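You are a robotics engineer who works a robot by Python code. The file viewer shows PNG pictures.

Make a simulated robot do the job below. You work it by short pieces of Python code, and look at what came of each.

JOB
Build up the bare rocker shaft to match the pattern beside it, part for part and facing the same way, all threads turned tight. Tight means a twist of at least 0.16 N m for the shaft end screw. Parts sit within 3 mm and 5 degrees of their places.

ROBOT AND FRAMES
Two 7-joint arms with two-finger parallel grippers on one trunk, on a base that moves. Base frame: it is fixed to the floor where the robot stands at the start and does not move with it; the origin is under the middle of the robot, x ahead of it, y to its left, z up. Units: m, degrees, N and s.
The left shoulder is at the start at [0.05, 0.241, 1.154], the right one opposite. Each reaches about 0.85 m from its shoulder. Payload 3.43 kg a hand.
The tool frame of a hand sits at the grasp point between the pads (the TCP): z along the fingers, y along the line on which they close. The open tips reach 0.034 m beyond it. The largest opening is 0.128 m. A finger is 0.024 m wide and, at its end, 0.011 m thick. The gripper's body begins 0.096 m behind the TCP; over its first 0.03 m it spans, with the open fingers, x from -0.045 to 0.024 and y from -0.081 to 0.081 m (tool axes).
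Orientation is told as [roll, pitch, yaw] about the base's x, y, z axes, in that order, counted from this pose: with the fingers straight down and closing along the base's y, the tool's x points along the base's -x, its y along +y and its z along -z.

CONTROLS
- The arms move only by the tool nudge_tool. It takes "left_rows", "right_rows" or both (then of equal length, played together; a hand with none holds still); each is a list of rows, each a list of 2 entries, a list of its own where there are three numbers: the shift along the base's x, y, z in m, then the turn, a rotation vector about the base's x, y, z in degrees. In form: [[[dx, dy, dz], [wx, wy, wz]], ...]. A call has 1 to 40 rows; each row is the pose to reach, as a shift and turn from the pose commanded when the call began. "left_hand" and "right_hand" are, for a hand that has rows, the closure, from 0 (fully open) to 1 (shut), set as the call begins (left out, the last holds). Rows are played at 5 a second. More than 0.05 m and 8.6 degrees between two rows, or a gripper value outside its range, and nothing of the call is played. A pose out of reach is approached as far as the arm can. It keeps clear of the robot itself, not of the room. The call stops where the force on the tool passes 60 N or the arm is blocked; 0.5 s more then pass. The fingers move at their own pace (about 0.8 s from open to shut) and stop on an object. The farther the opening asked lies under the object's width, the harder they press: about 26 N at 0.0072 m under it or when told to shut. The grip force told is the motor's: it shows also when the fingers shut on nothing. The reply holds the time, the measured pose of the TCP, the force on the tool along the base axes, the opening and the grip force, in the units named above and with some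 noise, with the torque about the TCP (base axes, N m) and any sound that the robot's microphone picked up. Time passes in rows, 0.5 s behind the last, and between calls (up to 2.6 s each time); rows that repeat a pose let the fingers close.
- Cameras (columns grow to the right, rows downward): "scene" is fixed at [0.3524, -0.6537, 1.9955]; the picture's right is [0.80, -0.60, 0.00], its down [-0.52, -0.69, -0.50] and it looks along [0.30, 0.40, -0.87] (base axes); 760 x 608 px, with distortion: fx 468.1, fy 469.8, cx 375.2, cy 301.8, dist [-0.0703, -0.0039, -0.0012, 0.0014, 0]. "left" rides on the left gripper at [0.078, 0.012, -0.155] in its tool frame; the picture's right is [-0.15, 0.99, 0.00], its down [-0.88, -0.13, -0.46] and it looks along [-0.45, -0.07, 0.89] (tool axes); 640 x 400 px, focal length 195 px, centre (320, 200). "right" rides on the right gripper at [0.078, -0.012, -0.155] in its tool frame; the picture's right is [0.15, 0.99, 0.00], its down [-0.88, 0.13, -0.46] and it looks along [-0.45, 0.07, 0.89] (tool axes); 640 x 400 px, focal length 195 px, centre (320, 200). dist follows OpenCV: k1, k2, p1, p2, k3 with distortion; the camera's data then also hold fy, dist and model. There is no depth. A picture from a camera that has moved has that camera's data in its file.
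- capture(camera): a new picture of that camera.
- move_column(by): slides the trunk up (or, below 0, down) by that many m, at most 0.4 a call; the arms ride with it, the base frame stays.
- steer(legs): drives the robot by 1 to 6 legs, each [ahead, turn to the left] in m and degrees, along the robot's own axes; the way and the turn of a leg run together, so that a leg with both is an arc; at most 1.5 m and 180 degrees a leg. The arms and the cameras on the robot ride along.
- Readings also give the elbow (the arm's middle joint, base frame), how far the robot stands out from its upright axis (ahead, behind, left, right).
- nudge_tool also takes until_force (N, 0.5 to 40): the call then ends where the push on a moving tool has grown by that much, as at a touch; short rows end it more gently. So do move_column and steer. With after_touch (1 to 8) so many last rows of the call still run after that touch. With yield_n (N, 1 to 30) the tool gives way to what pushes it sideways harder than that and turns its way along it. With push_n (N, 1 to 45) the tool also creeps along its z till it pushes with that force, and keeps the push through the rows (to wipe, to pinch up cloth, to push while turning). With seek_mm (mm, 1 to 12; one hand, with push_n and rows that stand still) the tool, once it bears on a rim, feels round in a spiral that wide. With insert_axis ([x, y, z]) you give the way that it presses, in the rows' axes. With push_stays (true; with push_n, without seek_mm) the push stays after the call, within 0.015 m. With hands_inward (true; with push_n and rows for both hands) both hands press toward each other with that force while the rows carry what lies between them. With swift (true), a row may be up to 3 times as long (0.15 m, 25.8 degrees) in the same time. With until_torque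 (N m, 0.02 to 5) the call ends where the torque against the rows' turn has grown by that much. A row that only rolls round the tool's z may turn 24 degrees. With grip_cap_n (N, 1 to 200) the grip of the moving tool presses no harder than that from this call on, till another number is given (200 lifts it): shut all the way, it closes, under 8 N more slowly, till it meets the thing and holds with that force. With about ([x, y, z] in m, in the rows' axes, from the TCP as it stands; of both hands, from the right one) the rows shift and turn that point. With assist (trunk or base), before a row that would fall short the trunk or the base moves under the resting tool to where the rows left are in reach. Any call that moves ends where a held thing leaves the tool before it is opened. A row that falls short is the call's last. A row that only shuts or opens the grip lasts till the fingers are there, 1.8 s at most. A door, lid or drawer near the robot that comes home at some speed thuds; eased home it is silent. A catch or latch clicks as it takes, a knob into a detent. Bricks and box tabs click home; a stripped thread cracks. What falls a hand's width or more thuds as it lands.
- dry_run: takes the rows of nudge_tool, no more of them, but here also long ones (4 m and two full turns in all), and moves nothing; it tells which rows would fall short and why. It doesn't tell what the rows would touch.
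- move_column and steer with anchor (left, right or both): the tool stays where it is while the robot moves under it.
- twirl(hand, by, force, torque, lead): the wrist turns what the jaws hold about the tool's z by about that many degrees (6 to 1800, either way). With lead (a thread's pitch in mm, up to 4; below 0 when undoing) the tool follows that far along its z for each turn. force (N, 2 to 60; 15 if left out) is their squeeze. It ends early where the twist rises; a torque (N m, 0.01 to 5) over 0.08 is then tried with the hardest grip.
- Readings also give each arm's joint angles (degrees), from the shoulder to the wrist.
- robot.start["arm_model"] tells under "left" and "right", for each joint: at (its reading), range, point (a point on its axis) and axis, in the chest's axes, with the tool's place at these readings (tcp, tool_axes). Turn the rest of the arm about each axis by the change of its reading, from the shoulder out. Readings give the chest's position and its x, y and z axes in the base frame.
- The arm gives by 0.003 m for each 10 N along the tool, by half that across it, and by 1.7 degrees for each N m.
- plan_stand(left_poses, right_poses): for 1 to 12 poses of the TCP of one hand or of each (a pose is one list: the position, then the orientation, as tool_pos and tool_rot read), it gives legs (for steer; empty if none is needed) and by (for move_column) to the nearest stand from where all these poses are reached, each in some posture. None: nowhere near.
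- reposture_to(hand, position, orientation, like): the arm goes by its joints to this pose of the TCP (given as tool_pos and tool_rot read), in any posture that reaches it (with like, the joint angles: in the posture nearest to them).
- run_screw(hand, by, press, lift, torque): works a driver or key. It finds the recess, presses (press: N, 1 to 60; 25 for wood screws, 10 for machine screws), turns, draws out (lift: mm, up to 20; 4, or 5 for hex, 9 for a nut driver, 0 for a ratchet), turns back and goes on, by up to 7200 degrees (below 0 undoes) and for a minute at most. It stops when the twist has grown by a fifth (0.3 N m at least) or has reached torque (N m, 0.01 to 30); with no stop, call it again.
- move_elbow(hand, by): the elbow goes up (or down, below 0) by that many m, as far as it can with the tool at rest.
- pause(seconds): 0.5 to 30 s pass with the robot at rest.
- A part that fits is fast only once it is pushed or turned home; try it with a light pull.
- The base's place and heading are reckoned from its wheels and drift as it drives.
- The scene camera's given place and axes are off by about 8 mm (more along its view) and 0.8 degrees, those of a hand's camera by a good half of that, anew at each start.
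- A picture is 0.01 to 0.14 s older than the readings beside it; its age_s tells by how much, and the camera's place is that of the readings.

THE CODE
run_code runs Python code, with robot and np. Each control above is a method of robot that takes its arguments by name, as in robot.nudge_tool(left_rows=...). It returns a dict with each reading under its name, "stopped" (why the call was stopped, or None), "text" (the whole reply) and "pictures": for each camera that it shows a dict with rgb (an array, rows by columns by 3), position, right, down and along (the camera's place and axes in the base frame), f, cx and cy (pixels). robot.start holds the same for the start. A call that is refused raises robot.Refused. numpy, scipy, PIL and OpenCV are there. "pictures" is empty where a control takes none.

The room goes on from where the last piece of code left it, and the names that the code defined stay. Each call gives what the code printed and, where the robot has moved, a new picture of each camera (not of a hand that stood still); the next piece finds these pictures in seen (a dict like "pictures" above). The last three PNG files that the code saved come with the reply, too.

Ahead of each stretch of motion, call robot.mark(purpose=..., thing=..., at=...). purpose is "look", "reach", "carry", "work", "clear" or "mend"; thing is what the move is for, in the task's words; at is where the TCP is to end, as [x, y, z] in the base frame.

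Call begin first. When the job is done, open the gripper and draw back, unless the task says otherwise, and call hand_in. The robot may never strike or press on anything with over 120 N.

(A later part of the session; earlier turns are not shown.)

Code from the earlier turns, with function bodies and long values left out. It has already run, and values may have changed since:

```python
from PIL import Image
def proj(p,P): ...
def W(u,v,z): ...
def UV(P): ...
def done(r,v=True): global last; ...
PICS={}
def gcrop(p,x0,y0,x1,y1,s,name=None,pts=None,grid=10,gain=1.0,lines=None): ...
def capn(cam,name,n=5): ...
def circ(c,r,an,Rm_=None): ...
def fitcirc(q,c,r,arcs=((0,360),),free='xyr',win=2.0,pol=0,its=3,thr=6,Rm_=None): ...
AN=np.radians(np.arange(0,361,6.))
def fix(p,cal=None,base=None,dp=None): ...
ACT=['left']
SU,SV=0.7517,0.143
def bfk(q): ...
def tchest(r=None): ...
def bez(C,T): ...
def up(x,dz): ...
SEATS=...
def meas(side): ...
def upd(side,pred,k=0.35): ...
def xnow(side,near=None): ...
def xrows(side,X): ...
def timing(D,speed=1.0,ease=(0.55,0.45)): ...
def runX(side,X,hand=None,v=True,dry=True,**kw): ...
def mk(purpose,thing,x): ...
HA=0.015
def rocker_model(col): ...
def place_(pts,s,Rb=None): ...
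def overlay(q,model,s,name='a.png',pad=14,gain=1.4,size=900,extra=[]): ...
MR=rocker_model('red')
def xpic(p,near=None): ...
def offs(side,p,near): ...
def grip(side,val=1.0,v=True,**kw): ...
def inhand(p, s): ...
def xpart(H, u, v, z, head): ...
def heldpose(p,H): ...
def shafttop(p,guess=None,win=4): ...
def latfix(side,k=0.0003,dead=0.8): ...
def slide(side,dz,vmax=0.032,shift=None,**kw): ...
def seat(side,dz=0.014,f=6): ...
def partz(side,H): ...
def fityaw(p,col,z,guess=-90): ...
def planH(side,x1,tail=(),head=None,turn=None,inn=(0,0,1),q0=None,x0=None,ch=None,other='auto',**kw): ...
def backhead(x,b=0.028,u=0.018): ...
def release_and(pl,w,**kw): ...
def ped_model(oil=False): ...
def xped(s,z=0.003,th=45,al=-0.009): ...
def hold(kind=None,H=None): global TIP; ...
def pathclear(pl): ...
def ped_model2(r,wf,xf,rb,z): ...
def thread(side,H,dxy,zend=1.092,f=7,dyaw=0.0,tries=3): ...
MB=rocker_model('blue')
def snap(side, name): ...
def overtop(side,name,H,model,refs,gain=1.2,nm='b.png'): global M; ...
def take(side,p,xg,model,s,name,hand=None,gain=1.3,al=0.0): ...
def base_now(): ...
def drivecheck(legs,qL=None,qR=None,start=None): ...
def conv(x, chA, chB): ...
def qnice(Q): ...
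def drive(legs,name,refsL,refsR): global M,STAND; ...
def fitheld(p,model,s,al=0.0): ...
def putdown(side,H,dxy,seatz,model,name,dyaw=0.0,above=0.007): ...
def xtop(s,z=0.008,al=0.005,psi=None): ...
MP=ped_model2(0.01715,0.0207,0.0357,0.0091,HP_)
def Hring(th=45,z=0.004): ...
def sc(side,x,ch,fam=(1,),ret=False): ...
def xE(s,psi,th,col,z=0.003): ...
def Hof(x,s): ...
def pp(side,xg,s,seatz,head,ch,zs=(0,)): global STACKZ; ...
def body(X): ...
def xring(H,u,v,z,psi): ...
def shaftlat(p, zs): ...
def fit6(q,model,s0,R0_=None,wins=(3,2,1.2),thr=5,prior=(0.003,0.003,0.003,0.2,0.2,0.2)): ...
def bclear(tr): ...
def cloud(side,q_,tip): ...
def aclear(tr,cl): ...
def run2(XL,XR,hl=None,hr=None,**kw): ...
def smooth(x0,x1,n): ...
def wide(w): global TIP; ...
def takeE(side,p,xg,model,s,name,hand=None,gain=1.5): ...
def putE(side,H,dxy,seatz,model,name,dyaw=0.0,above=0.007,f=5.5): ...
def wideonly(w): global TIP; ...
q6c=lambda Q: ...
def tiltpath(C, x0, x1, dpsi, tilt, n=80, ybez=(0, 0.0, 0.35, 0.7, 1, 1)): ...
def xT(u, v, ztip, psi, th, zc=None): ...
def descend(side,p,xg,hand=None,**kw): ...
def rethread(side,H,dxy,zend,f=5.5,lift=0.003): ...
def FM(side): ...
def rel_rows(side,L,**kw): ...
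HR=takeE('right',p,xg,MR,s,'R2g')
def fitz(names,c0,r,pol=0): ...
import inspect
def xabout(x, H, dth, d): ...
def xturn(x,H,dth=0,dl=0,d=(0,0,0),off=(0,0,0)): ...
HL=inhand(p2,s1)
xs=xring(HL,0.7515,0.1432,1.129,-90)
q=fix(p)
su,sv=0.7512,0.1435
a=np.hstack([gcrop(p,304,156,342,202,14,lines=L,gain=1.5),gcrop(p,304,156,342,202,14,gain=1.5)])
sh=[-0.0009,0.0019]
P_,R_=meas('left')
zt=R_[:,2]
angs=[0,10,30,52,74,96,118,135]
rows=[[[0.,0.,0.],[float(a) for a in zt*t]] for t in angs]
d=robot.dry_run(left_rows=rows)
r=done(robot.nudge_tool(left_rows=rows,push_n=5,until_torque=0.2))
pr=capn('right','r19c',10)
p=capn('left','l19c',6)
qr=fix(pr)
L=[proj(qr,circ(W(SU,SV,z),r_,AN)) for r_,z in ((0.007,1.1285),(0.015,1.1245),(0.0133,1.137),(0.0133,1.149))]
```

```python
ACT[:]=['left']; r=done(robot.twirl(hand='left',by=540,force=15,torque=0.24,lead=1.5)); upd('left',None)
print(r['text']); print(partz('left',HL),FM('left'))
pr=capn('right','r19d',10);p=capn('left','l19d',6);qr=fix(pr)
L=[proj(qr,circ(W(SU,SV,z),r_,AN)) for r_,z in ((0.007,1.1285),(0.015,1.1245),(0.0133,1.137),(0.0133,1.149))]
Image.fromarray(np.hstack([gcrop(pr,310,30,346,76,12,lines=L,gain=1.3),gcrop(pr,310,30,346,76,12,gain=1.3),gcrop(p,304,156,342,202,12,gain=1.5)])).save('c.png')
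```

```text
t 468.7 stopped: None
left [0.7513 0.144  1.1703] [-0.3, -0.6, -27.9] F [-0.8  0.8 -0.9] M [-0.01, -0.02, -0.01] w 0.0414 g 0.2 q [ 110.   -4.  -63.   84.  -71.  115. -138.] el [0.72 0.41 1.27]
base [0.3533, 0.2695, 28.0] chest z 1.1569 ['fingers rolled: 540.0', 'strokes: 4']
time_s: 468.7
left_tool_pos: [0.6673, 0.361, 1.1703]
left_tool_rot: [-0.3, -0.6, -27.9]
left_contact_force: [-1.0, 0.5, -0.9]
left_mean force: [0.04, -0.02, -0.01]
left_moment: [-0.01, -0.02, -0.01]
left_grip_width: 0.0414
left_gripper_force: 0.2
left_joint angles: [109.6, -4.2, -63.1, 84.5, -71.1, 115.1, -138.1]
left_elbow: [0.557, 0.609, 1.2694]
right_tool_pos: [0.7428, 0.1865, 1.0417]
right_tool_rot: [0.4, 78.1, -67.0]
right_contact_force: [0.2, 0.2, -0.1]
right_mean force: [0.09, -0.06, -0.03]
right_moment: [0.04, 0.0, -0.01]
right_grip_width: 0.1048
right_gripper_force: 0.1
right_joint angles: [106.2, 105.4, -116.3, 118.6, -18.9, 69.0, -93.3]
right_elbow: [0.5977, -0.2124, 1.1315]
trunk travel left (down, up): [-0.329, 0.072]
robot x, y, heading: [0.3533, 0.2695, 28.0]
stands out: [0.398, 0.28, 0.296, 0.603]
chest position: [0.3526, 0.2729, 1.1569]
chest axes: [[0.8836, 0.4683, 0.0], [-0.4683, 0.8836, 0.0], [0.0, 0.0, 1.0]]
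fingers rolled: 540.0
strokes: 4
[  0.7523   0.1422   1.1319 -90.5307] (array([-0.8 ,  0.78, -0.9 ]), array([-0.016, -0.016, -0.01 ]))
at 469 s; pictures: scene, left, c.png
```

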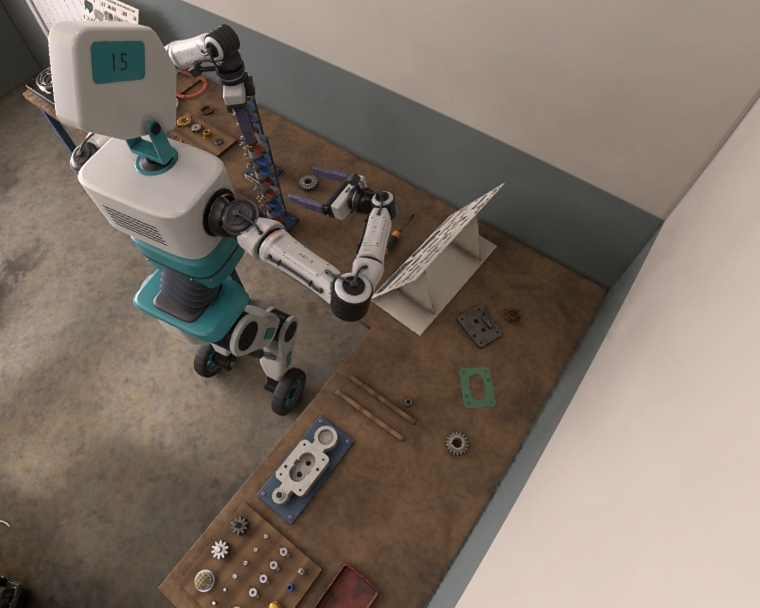

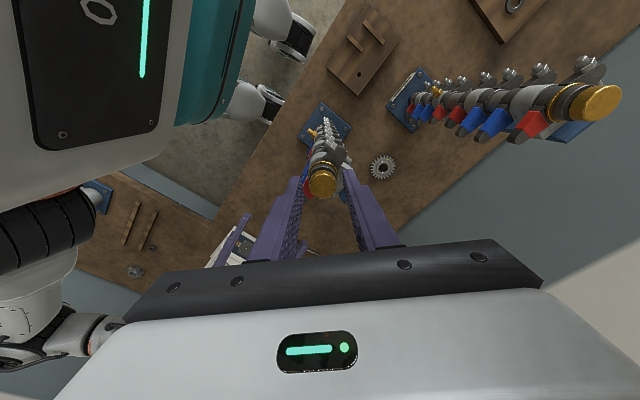

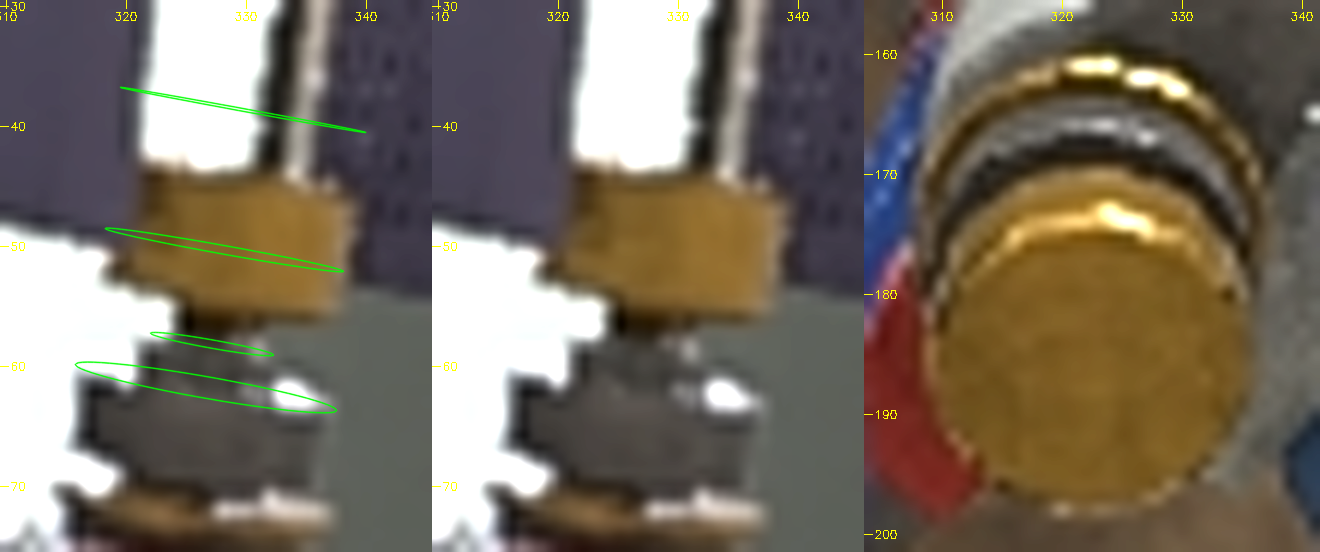

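```python
ACT[:]=['left']; r=done(robot.twirl(hand='left',by=1200,force=15,torque=0.24,lead=1.5)); upd('left',None)
print(r['text']); print(partz('left',HL),FM('left'))
pr=capn('right','r19e',10);p=capn('left','l19e',6);qr=fix(pr)
L=[proj(qr,circ(W(SU,SV,z),r_,AN)) for r_,z in ((0.007,1.1285),(0.015,1.1245),(0.0133,1.137),(0.0133,1.149))]
Image.fromarray(np.hstack([gcrop(pr,310,30,346,76,12,lines=L,gain=1.3),gcrop(pr,310,30,346,76,12,gain=1.3),gcrop(p,304,156,342,202,12,gain=1.5)])).save('c.png')
```

```text
t 532.2 stopped: the twist at the wrist rose to the torque asked for
left [0.7512 0.144  1.17  ] [-0.7, 0.6, 94.0] F [-0.2 -0.3  0.2] M [-0.02, 0.0, -0.02] w 0.0415 g 0.0 q [118.  -1. -73.  85. -63. 106. -20.] el [0.7  0.43 1.31]
base [0.3533, 0.2695, 28.0] chest z 1.1569 ['fingers rolled: 771.0', 'strokes: 7', 'stopped: the twist at the wrist rose to the torque asked for']
time_s: 532.2
left_tool_pos: [0.6672, 0.361, 1.17]
left_tool_rot: [-0.7, 0.6, 94.0]
left_contact_force: [-0.1, -0.3, 0.2]
left_mean force: [0.35, -0.11, 0.25]
left_moment: [-0.02, 0.0, -0.02]
left_grip_width: 0.0415
left_gripper_force: 0.0
left_joint angles: [118.1, -0.6, -73.1, 85.0, -62.6, 106.2, -20.0]
left_elbow: [0.5363, 0.6176, 1.3079]
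right_tool_pos: [0.7428, 0.1865, 1.0417]
right_tool_rot: [0.4, 78.1, -67.0]
right_contact_force: [0.3, -0.8, 1.1]
right_mean force: [0.01, 0.11, -0.18]
right_moment: [0.0, 0.0, -0.03]
right_grip_width: 0.1048
right_gripper_force: 0.0
right_joint angles: [106.2, 105.4, -116.3, 118.6, -18.9, 69.0, -93.3]
right_elbow: [0.5977, -0.2124, 1.1315]
trunk travel left (down, up): [-0.329, 0.072]
robot x, y, heading: [0.3533, 0.2695, 28.0]
stands out: [0.388, 0.28, 0.296, 0.603]
chest position: [0.3526, 0.2729, 1.1569]
chest axes: [[0.8836, 0.4683, 0.0], [-0.4683, 0.8836, 0.0], [0.0, 0.0, 1.0]]
fingers rolled: 771.0
strokes: 7
stopped: the twist at the wrist rose to the torque asked for
[ 0.7519  0.1442  1.1321 31.3938] (array([-0.19, -0.26,  0.2 ]), array([-0.019,  0.006, -0.02 ]))
at 532 s; pictures: scene, left, c.png
```

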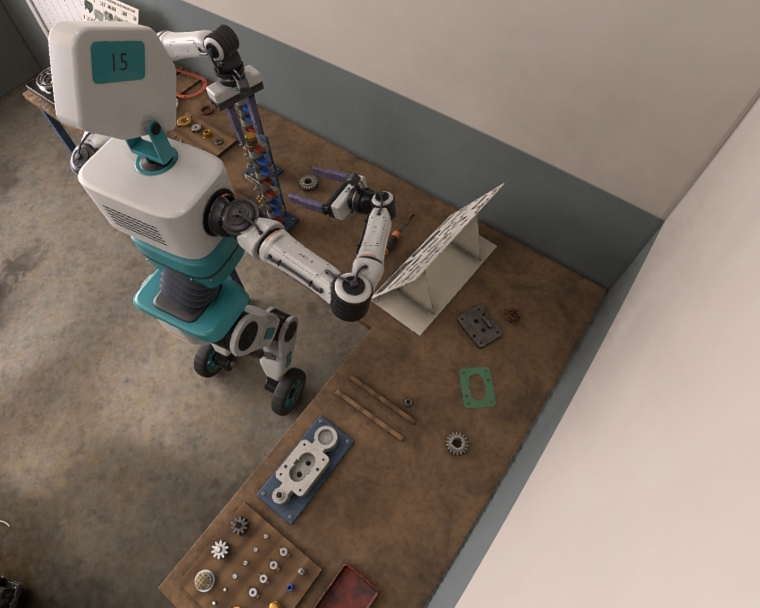

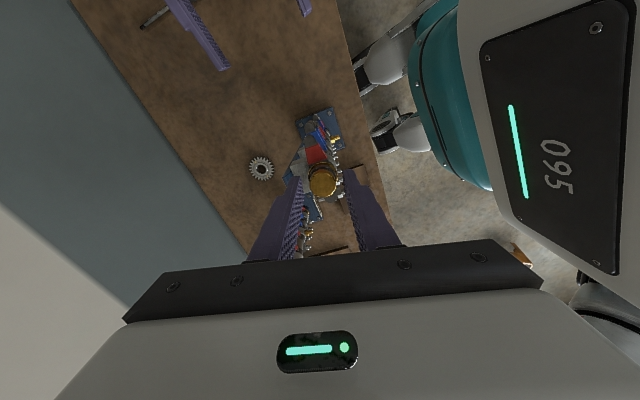

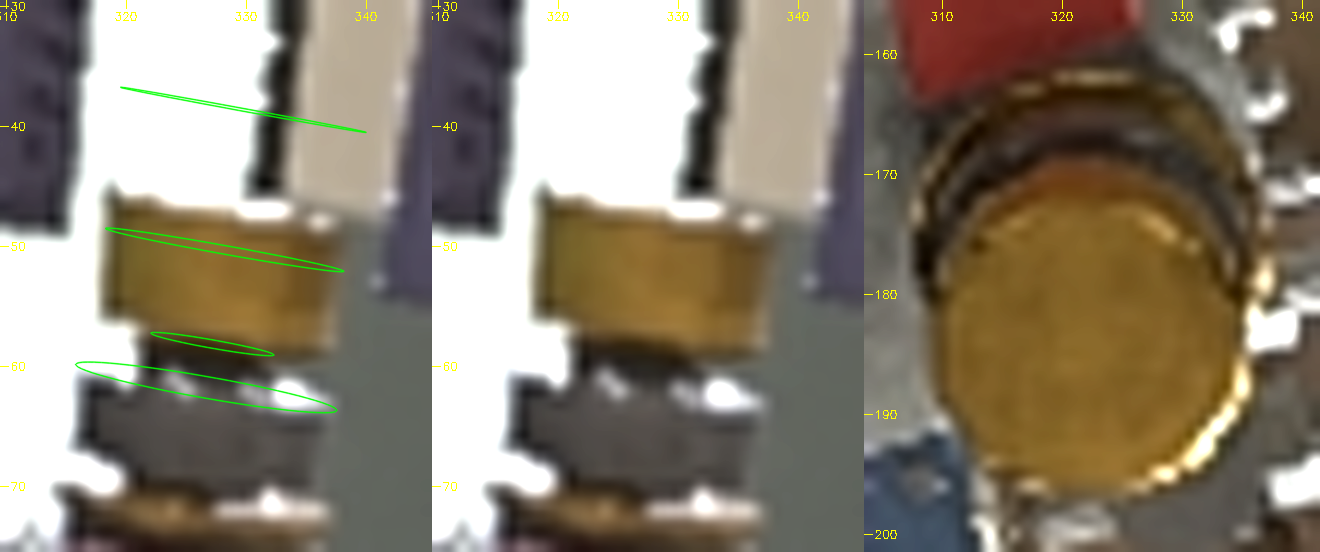

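```python
pr=capn('right','rfin',16)
gcrop(pr,250,35,430,235,5.5,'c.png',gain=1.15)
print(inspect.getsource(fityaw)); print(len(MR),len(MB),len(MP))
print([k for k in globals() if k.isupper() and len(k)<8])
```

```text
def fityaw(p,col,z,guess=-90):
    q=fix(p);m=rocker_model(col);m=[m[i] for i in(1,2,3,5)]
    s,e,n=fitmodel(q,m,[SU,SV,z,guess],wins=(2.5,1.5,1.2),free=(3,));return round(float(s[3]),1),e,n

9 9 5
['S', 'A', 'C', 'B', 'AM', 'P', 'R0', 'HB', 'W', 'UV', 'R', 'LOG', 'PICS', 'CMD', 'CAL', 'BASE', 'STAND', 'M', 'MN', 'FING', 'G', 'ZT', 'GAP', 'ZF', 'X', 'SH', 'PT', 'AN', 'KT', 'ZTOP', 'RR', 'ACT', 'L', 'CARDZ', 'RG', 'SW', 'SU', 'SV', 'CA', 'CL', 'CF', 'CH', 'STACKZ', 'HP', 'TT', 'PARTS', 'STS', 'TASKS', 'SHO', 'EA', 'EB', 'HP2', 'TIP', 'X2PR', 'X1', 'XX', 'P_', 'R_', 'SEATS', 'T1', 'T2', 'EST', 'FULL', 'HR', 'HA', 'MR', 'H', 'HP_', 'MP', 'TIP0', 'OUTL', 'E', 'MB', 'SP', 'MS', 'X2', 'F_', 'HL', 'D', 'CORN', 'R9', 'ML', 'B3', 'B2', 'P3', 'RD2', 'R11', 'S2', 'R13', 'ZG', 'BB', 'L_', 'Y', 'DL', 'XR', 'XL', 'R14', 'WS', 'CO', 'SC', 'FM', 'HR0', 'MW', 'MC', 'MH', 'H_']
at 532 s; pictures: c.png
```

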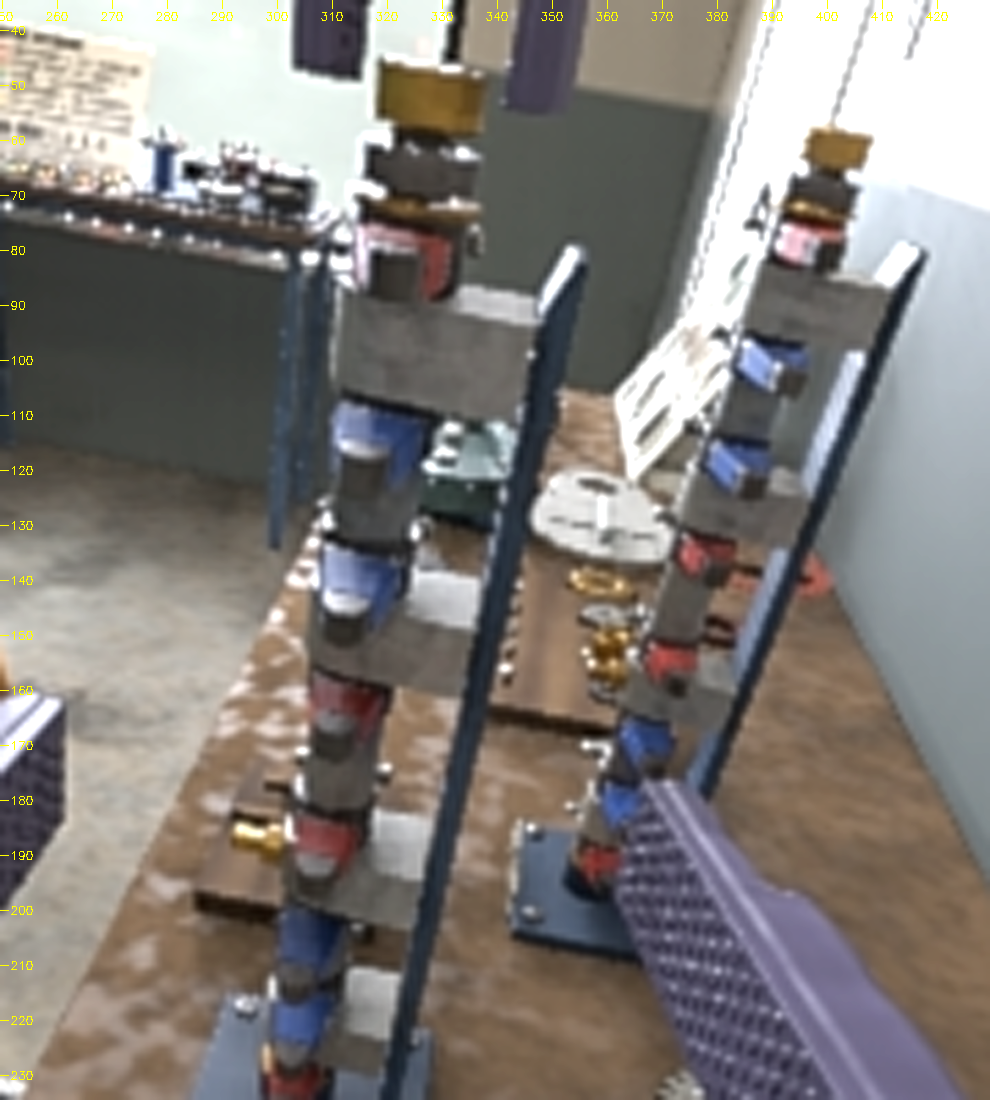

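```python
RK={2:'red',4:'blue',6:'blue',8:'red',10:'red',12:'blue',14:'blue',16:'red'}
qr=fix(pr)
print(HA,HR)
def tipbox(col):
    xt={'red':0.0475,'blue':0.0565}[col]
    return [np.array([[xt-0.003,y,z] for y,z in((-0.006,0.003),(0.006,0.003),(0.006,HA),(-0.006,HA),(-0.006,0.003))])]
ims=[]
for k,col in RK.items():
    row=[]
    for (cu,cv) in ((SU,SV),(0.8915,0.3425)):
        s=[cu,cv,SEATS[k]+0.001,-90]
        m=rocker_model(col); L=[proj(qr,place_(m[i][0],s)) for i in (1,2,3,5)]
        c=np.vstack(L).mean(0).astype(int)
        row.append(np.vstack([gcrop(qr,c[0]-14,c[1]-12,c[0]+14,c[1]+16,7,lines=L,gain=1.3,grid=0),gcrop(qr,c[0]-14,c[1]-12,c[0]+14,c[1]+16,7,gain=1.3,grid=0)]))
    ims.append(np.vstack(row))
Image.fromarray(np.hstack(ims)).save('c.png')
gcrop(PICS['l19d'],290,50,630,210,4,'a.png',gain=1.2)
```

```text
0.015 (array([-0.0055,  0.0047,  0.038 ]), array([[ 0.0043, -0.9205,  0.3907],
       [-1.    , -0.0065, -0.0043],
       [ 0.0065, -0.3907, -0.9205]]))
Traceback (most recent call last):
  File "code250", line 12, in <module>
    m=rocker_model(col); L=[proj(qr,place_(m[i][0],s)) for i in (1,2,3,5)]
  File "code62", line 42, in rocker_model
    return [(arc(0,0.0093,0,350,HR-0.001,36),1),(line((0.019,0.0111),(xe-0.002,we+0.0004),HA),0),(line((0.019,-0.0111),(xe-0.002,-we-0.0004),HA),0),
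                                ~~^~~~~~
TypeError: unsupported operand type(s) for -: 'tuple' and 'float'
at 532 s; pictures: none, as the robot has not moved
```

```python
MOD={'red':MR,'blue':MB}
ims=[]
for k,col in RK.items():
    row=[]
    for (cu,cv) in ((SU,SV),(0.8915,0.3425)):
        s=[cu,cv,SEATS[k]+0.001,-90]
        m=MOD[col]; L=[proj(qr,place_(m[i][0],s)) for i in (1,2,3,5)]
        c=np.vstack(L).mean(0).astype(int)
        row.append(np.vstack([gcrop(qr,c[0]-14,c[1]-12,c[0]+14,c[1]+16,7,lines=L,gain=1.3,grid=0),gcrop(qr,c[0]-14,c[1]-12,c[0]+14,c[1]+16,7,gain=1.3,grid=0)]))
    ims.append(np.vstack(row))
Image.fromarray(np.hstack(ims)).save('c.png')
gcrop(PICS['l19d'],290,50,630,210,4,'a.png',gain=1.2)
```

```text
at 532 s; pictures: c.png, a.png
```

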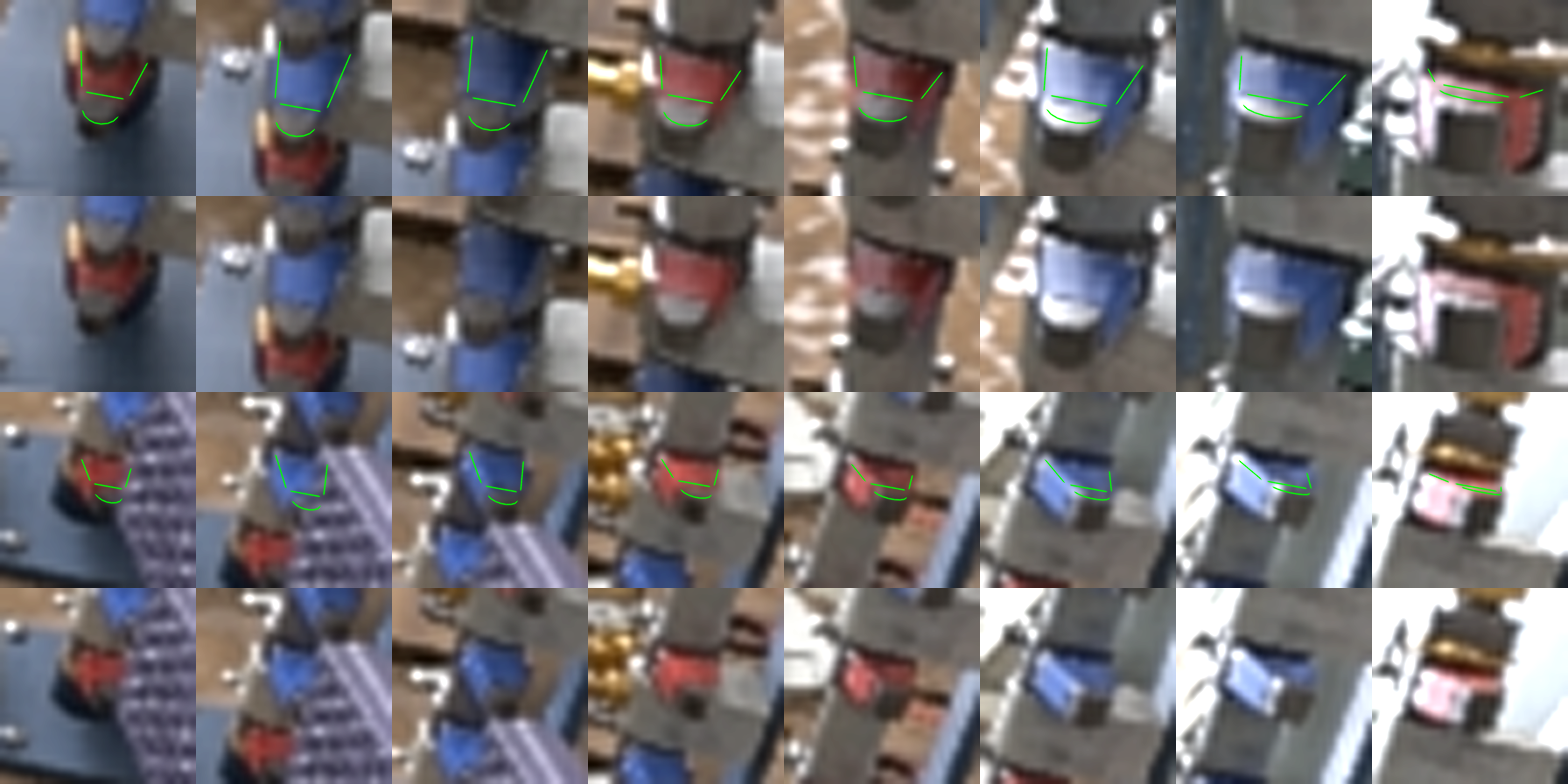

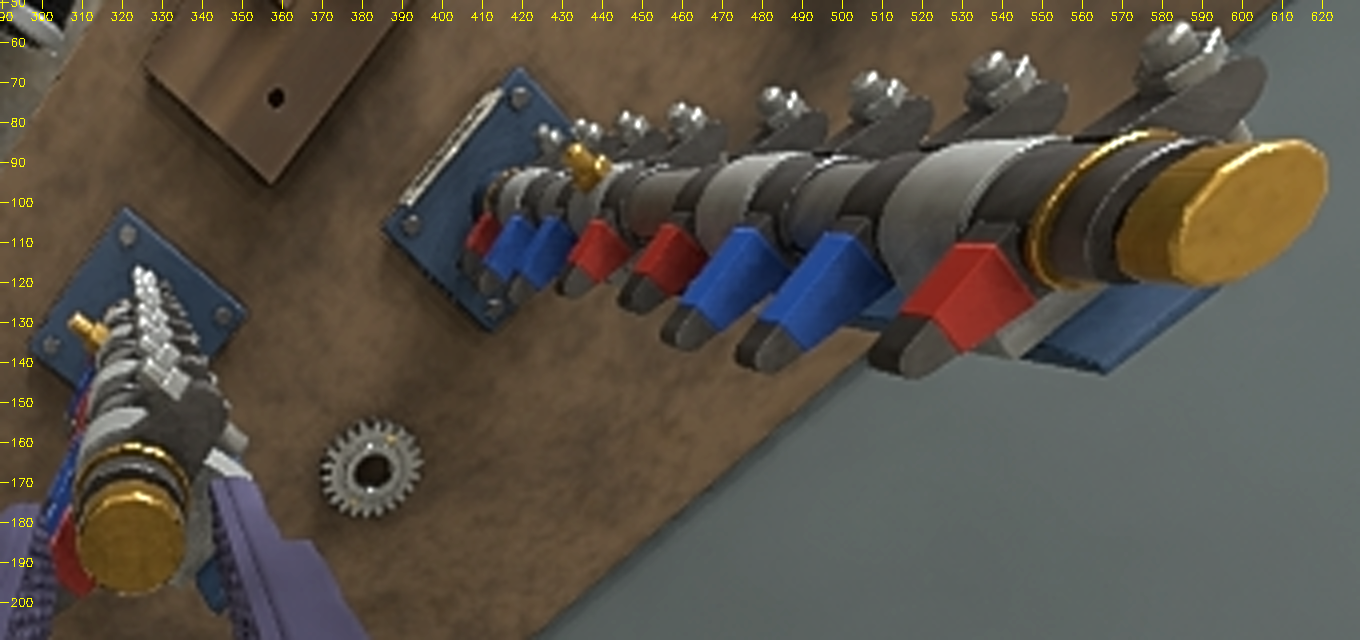

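```python
hold(); wide(0.0415); STACKZ=1.125
x0=xnow('left'); print(x0)
xe=np.array([0.725,0.265,1.235,x0[3],12,0])
C=np.array([x0,up(x0,0.06),np.r_[x0[0]-0.005,x0[1]+0.04,1.24,x0[3],4,0],xe]); D=bez(C,40)
X=timing(D); print(np.round(X,3))
rows,end=xrows('left',X); d=robot.dry_run(left_rows=rows); print(d['text'][:300], sc('left',xe,tchest()))
assert 'every row is in reach' in d['text']
mk('clear','shaft end screw',xe)
r=runX('left',X,dry=False)
p=capn('left','lfin',10); pr=capn('right','rfin2',12); ps=capn('scene','sfin',6)
gcrop(pr,250,35,430,260,4.5,'c.png',gain=1.15)
```

```text
[   0.7511    0.144     1.1695 -103.4872    0.613    -0.7289]
[[   0.751    0.146    1.192 -103.487    0.816   -0.69 ]
 [   0.747    0.169    1.224 -103.487    2.858   -0.411]
 [   0.739    0.207    1.235 -103.487    6.424   -0.135]
 [   0.73     0.247    1.236 -103.487   10.252   -0.012]
 [   0.725    0.265    1.235 -103.487   12.       0.   ]]
every row is in reach 1.4688519909594817
t 533.8 stopped: None
left [0.7246 0.2651 1.2331] [0.1, 11.9, 94.1] F [ 0.7 -0.3  0.9] M [-0.02, -0.02, 0.03] w 0.0415 g 0.0 q [125.  26. -74.  95. -46. 105. -30.] el [0.64 0.56 1.32]
base [0.3533, 0.2695, 28.0] chest z 1.1583 []
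at 534 s; pictures: scene, left, c.png
```

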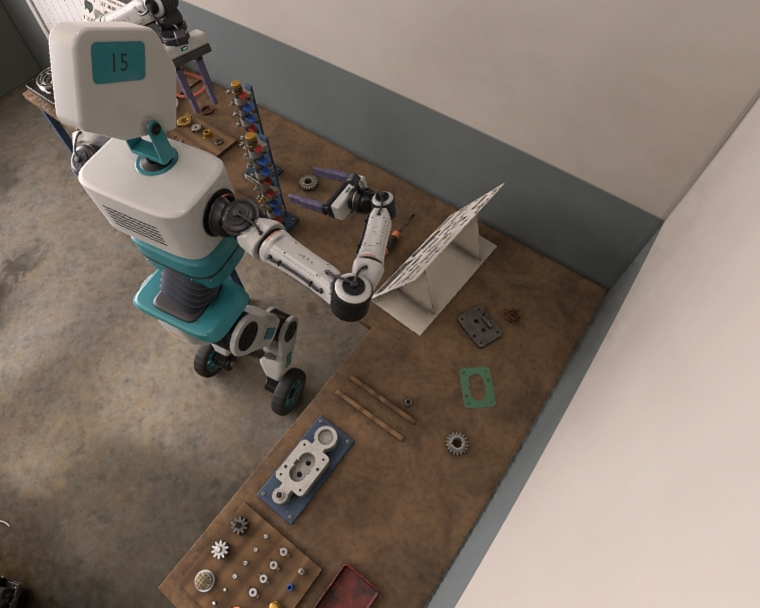

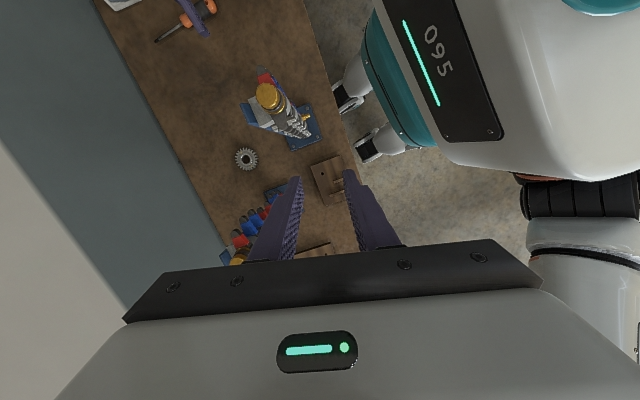

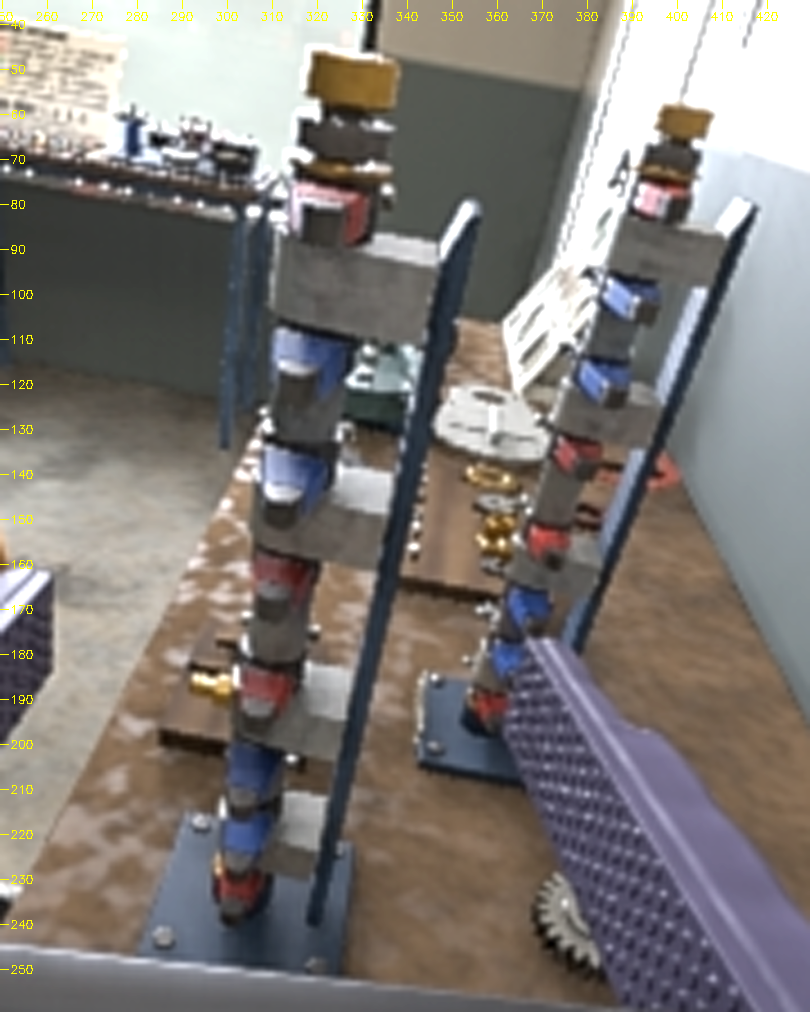

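```python
a=robot.start['pictures']['scene']['rgb']; b=ps['rgb']
Image.fromarray(np.hstack([a,b])).save('a.png')
Image.fromarray(np.hstack([gcrop(a,150,40,350,250,3.6,gain=1.3),gcrop(b,150,40,350,250,3.6,gain=1.3)])).save('b.png')
gcrop(p,225,55,335,175,8,'c.png',gain=1.3)
```

```text
at 534 s; pictures: a.png, b.png, c.png
```

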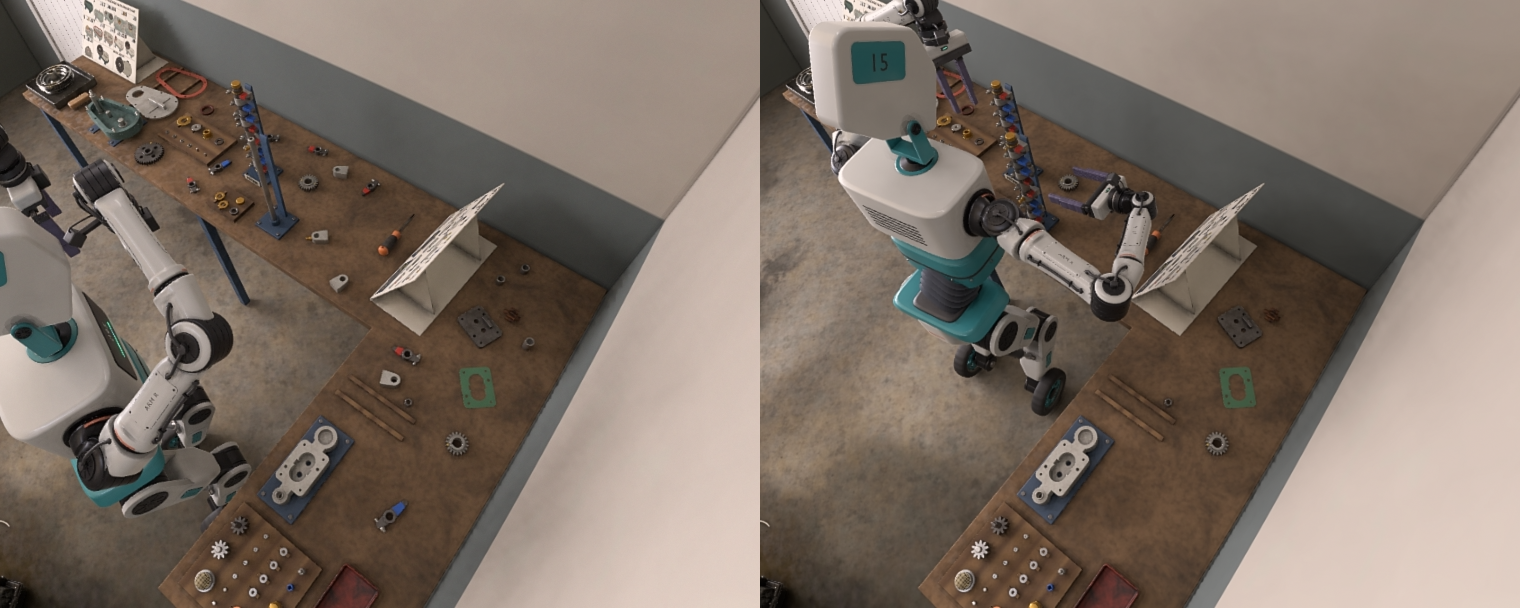

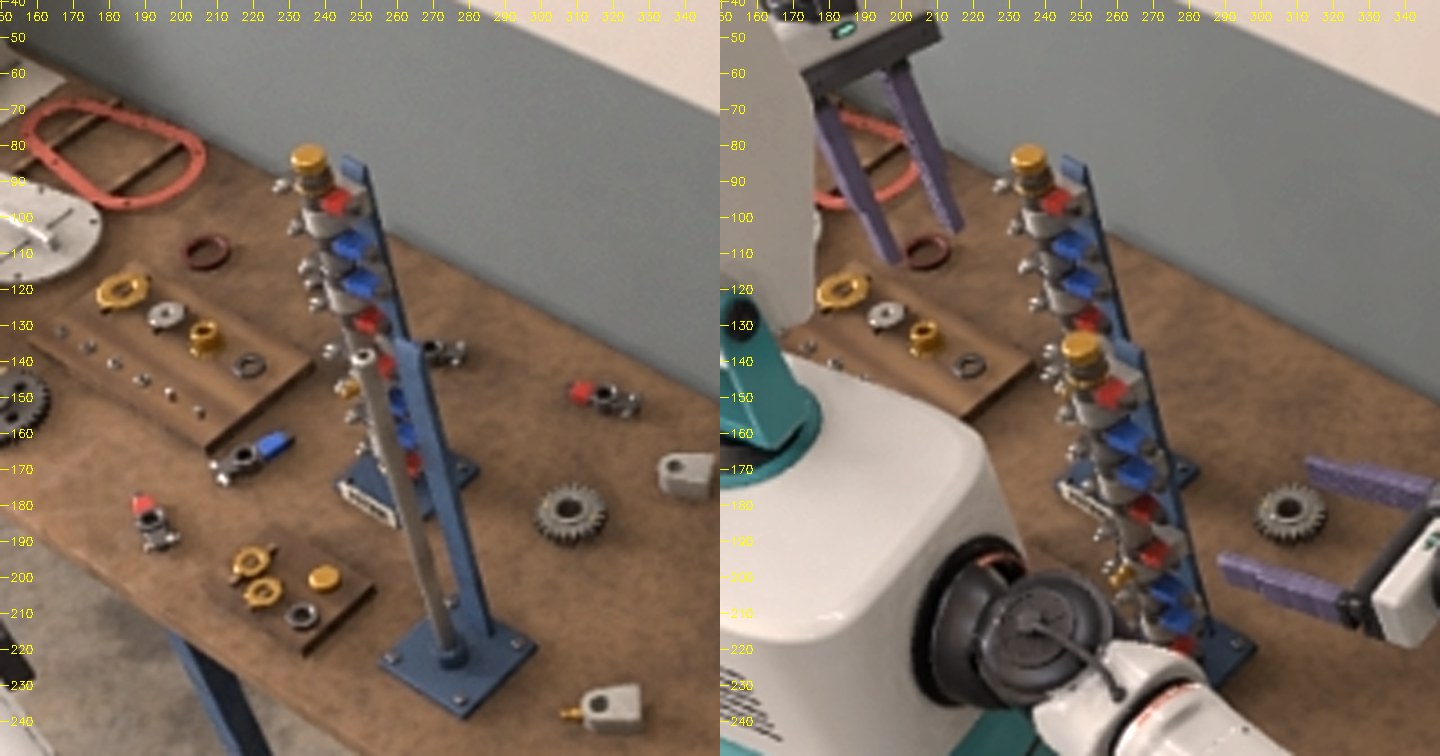

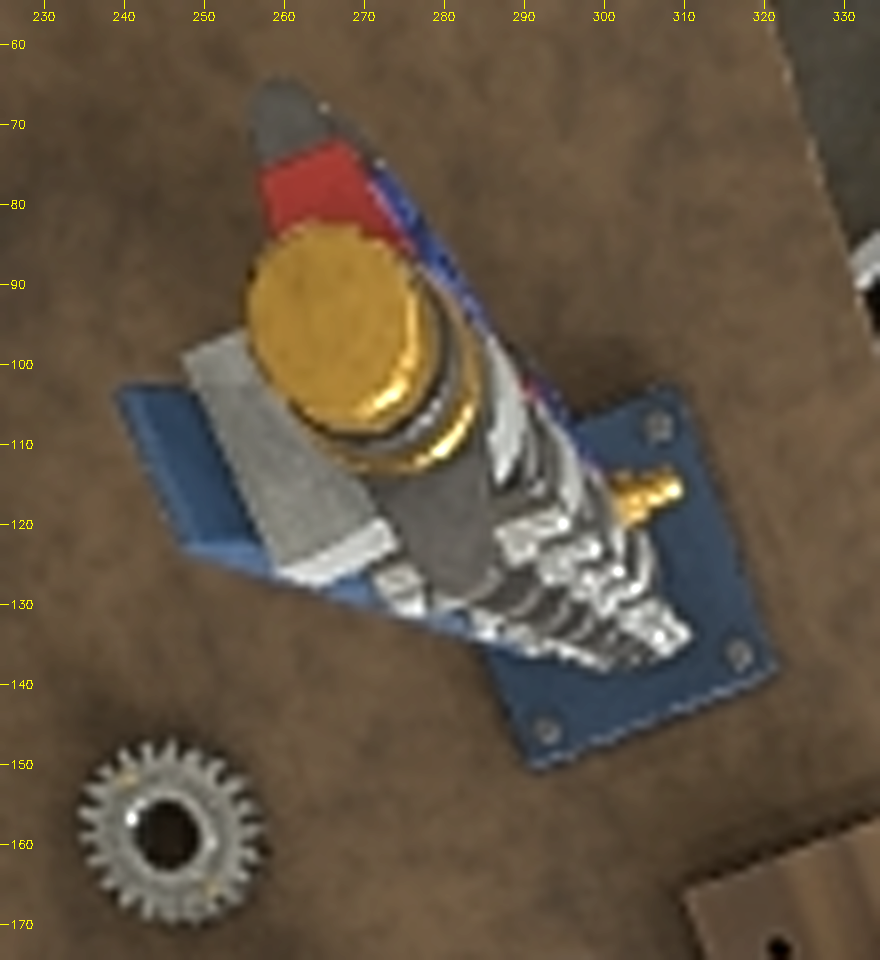

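Request:
hand_in()

```text
Handed in.
```

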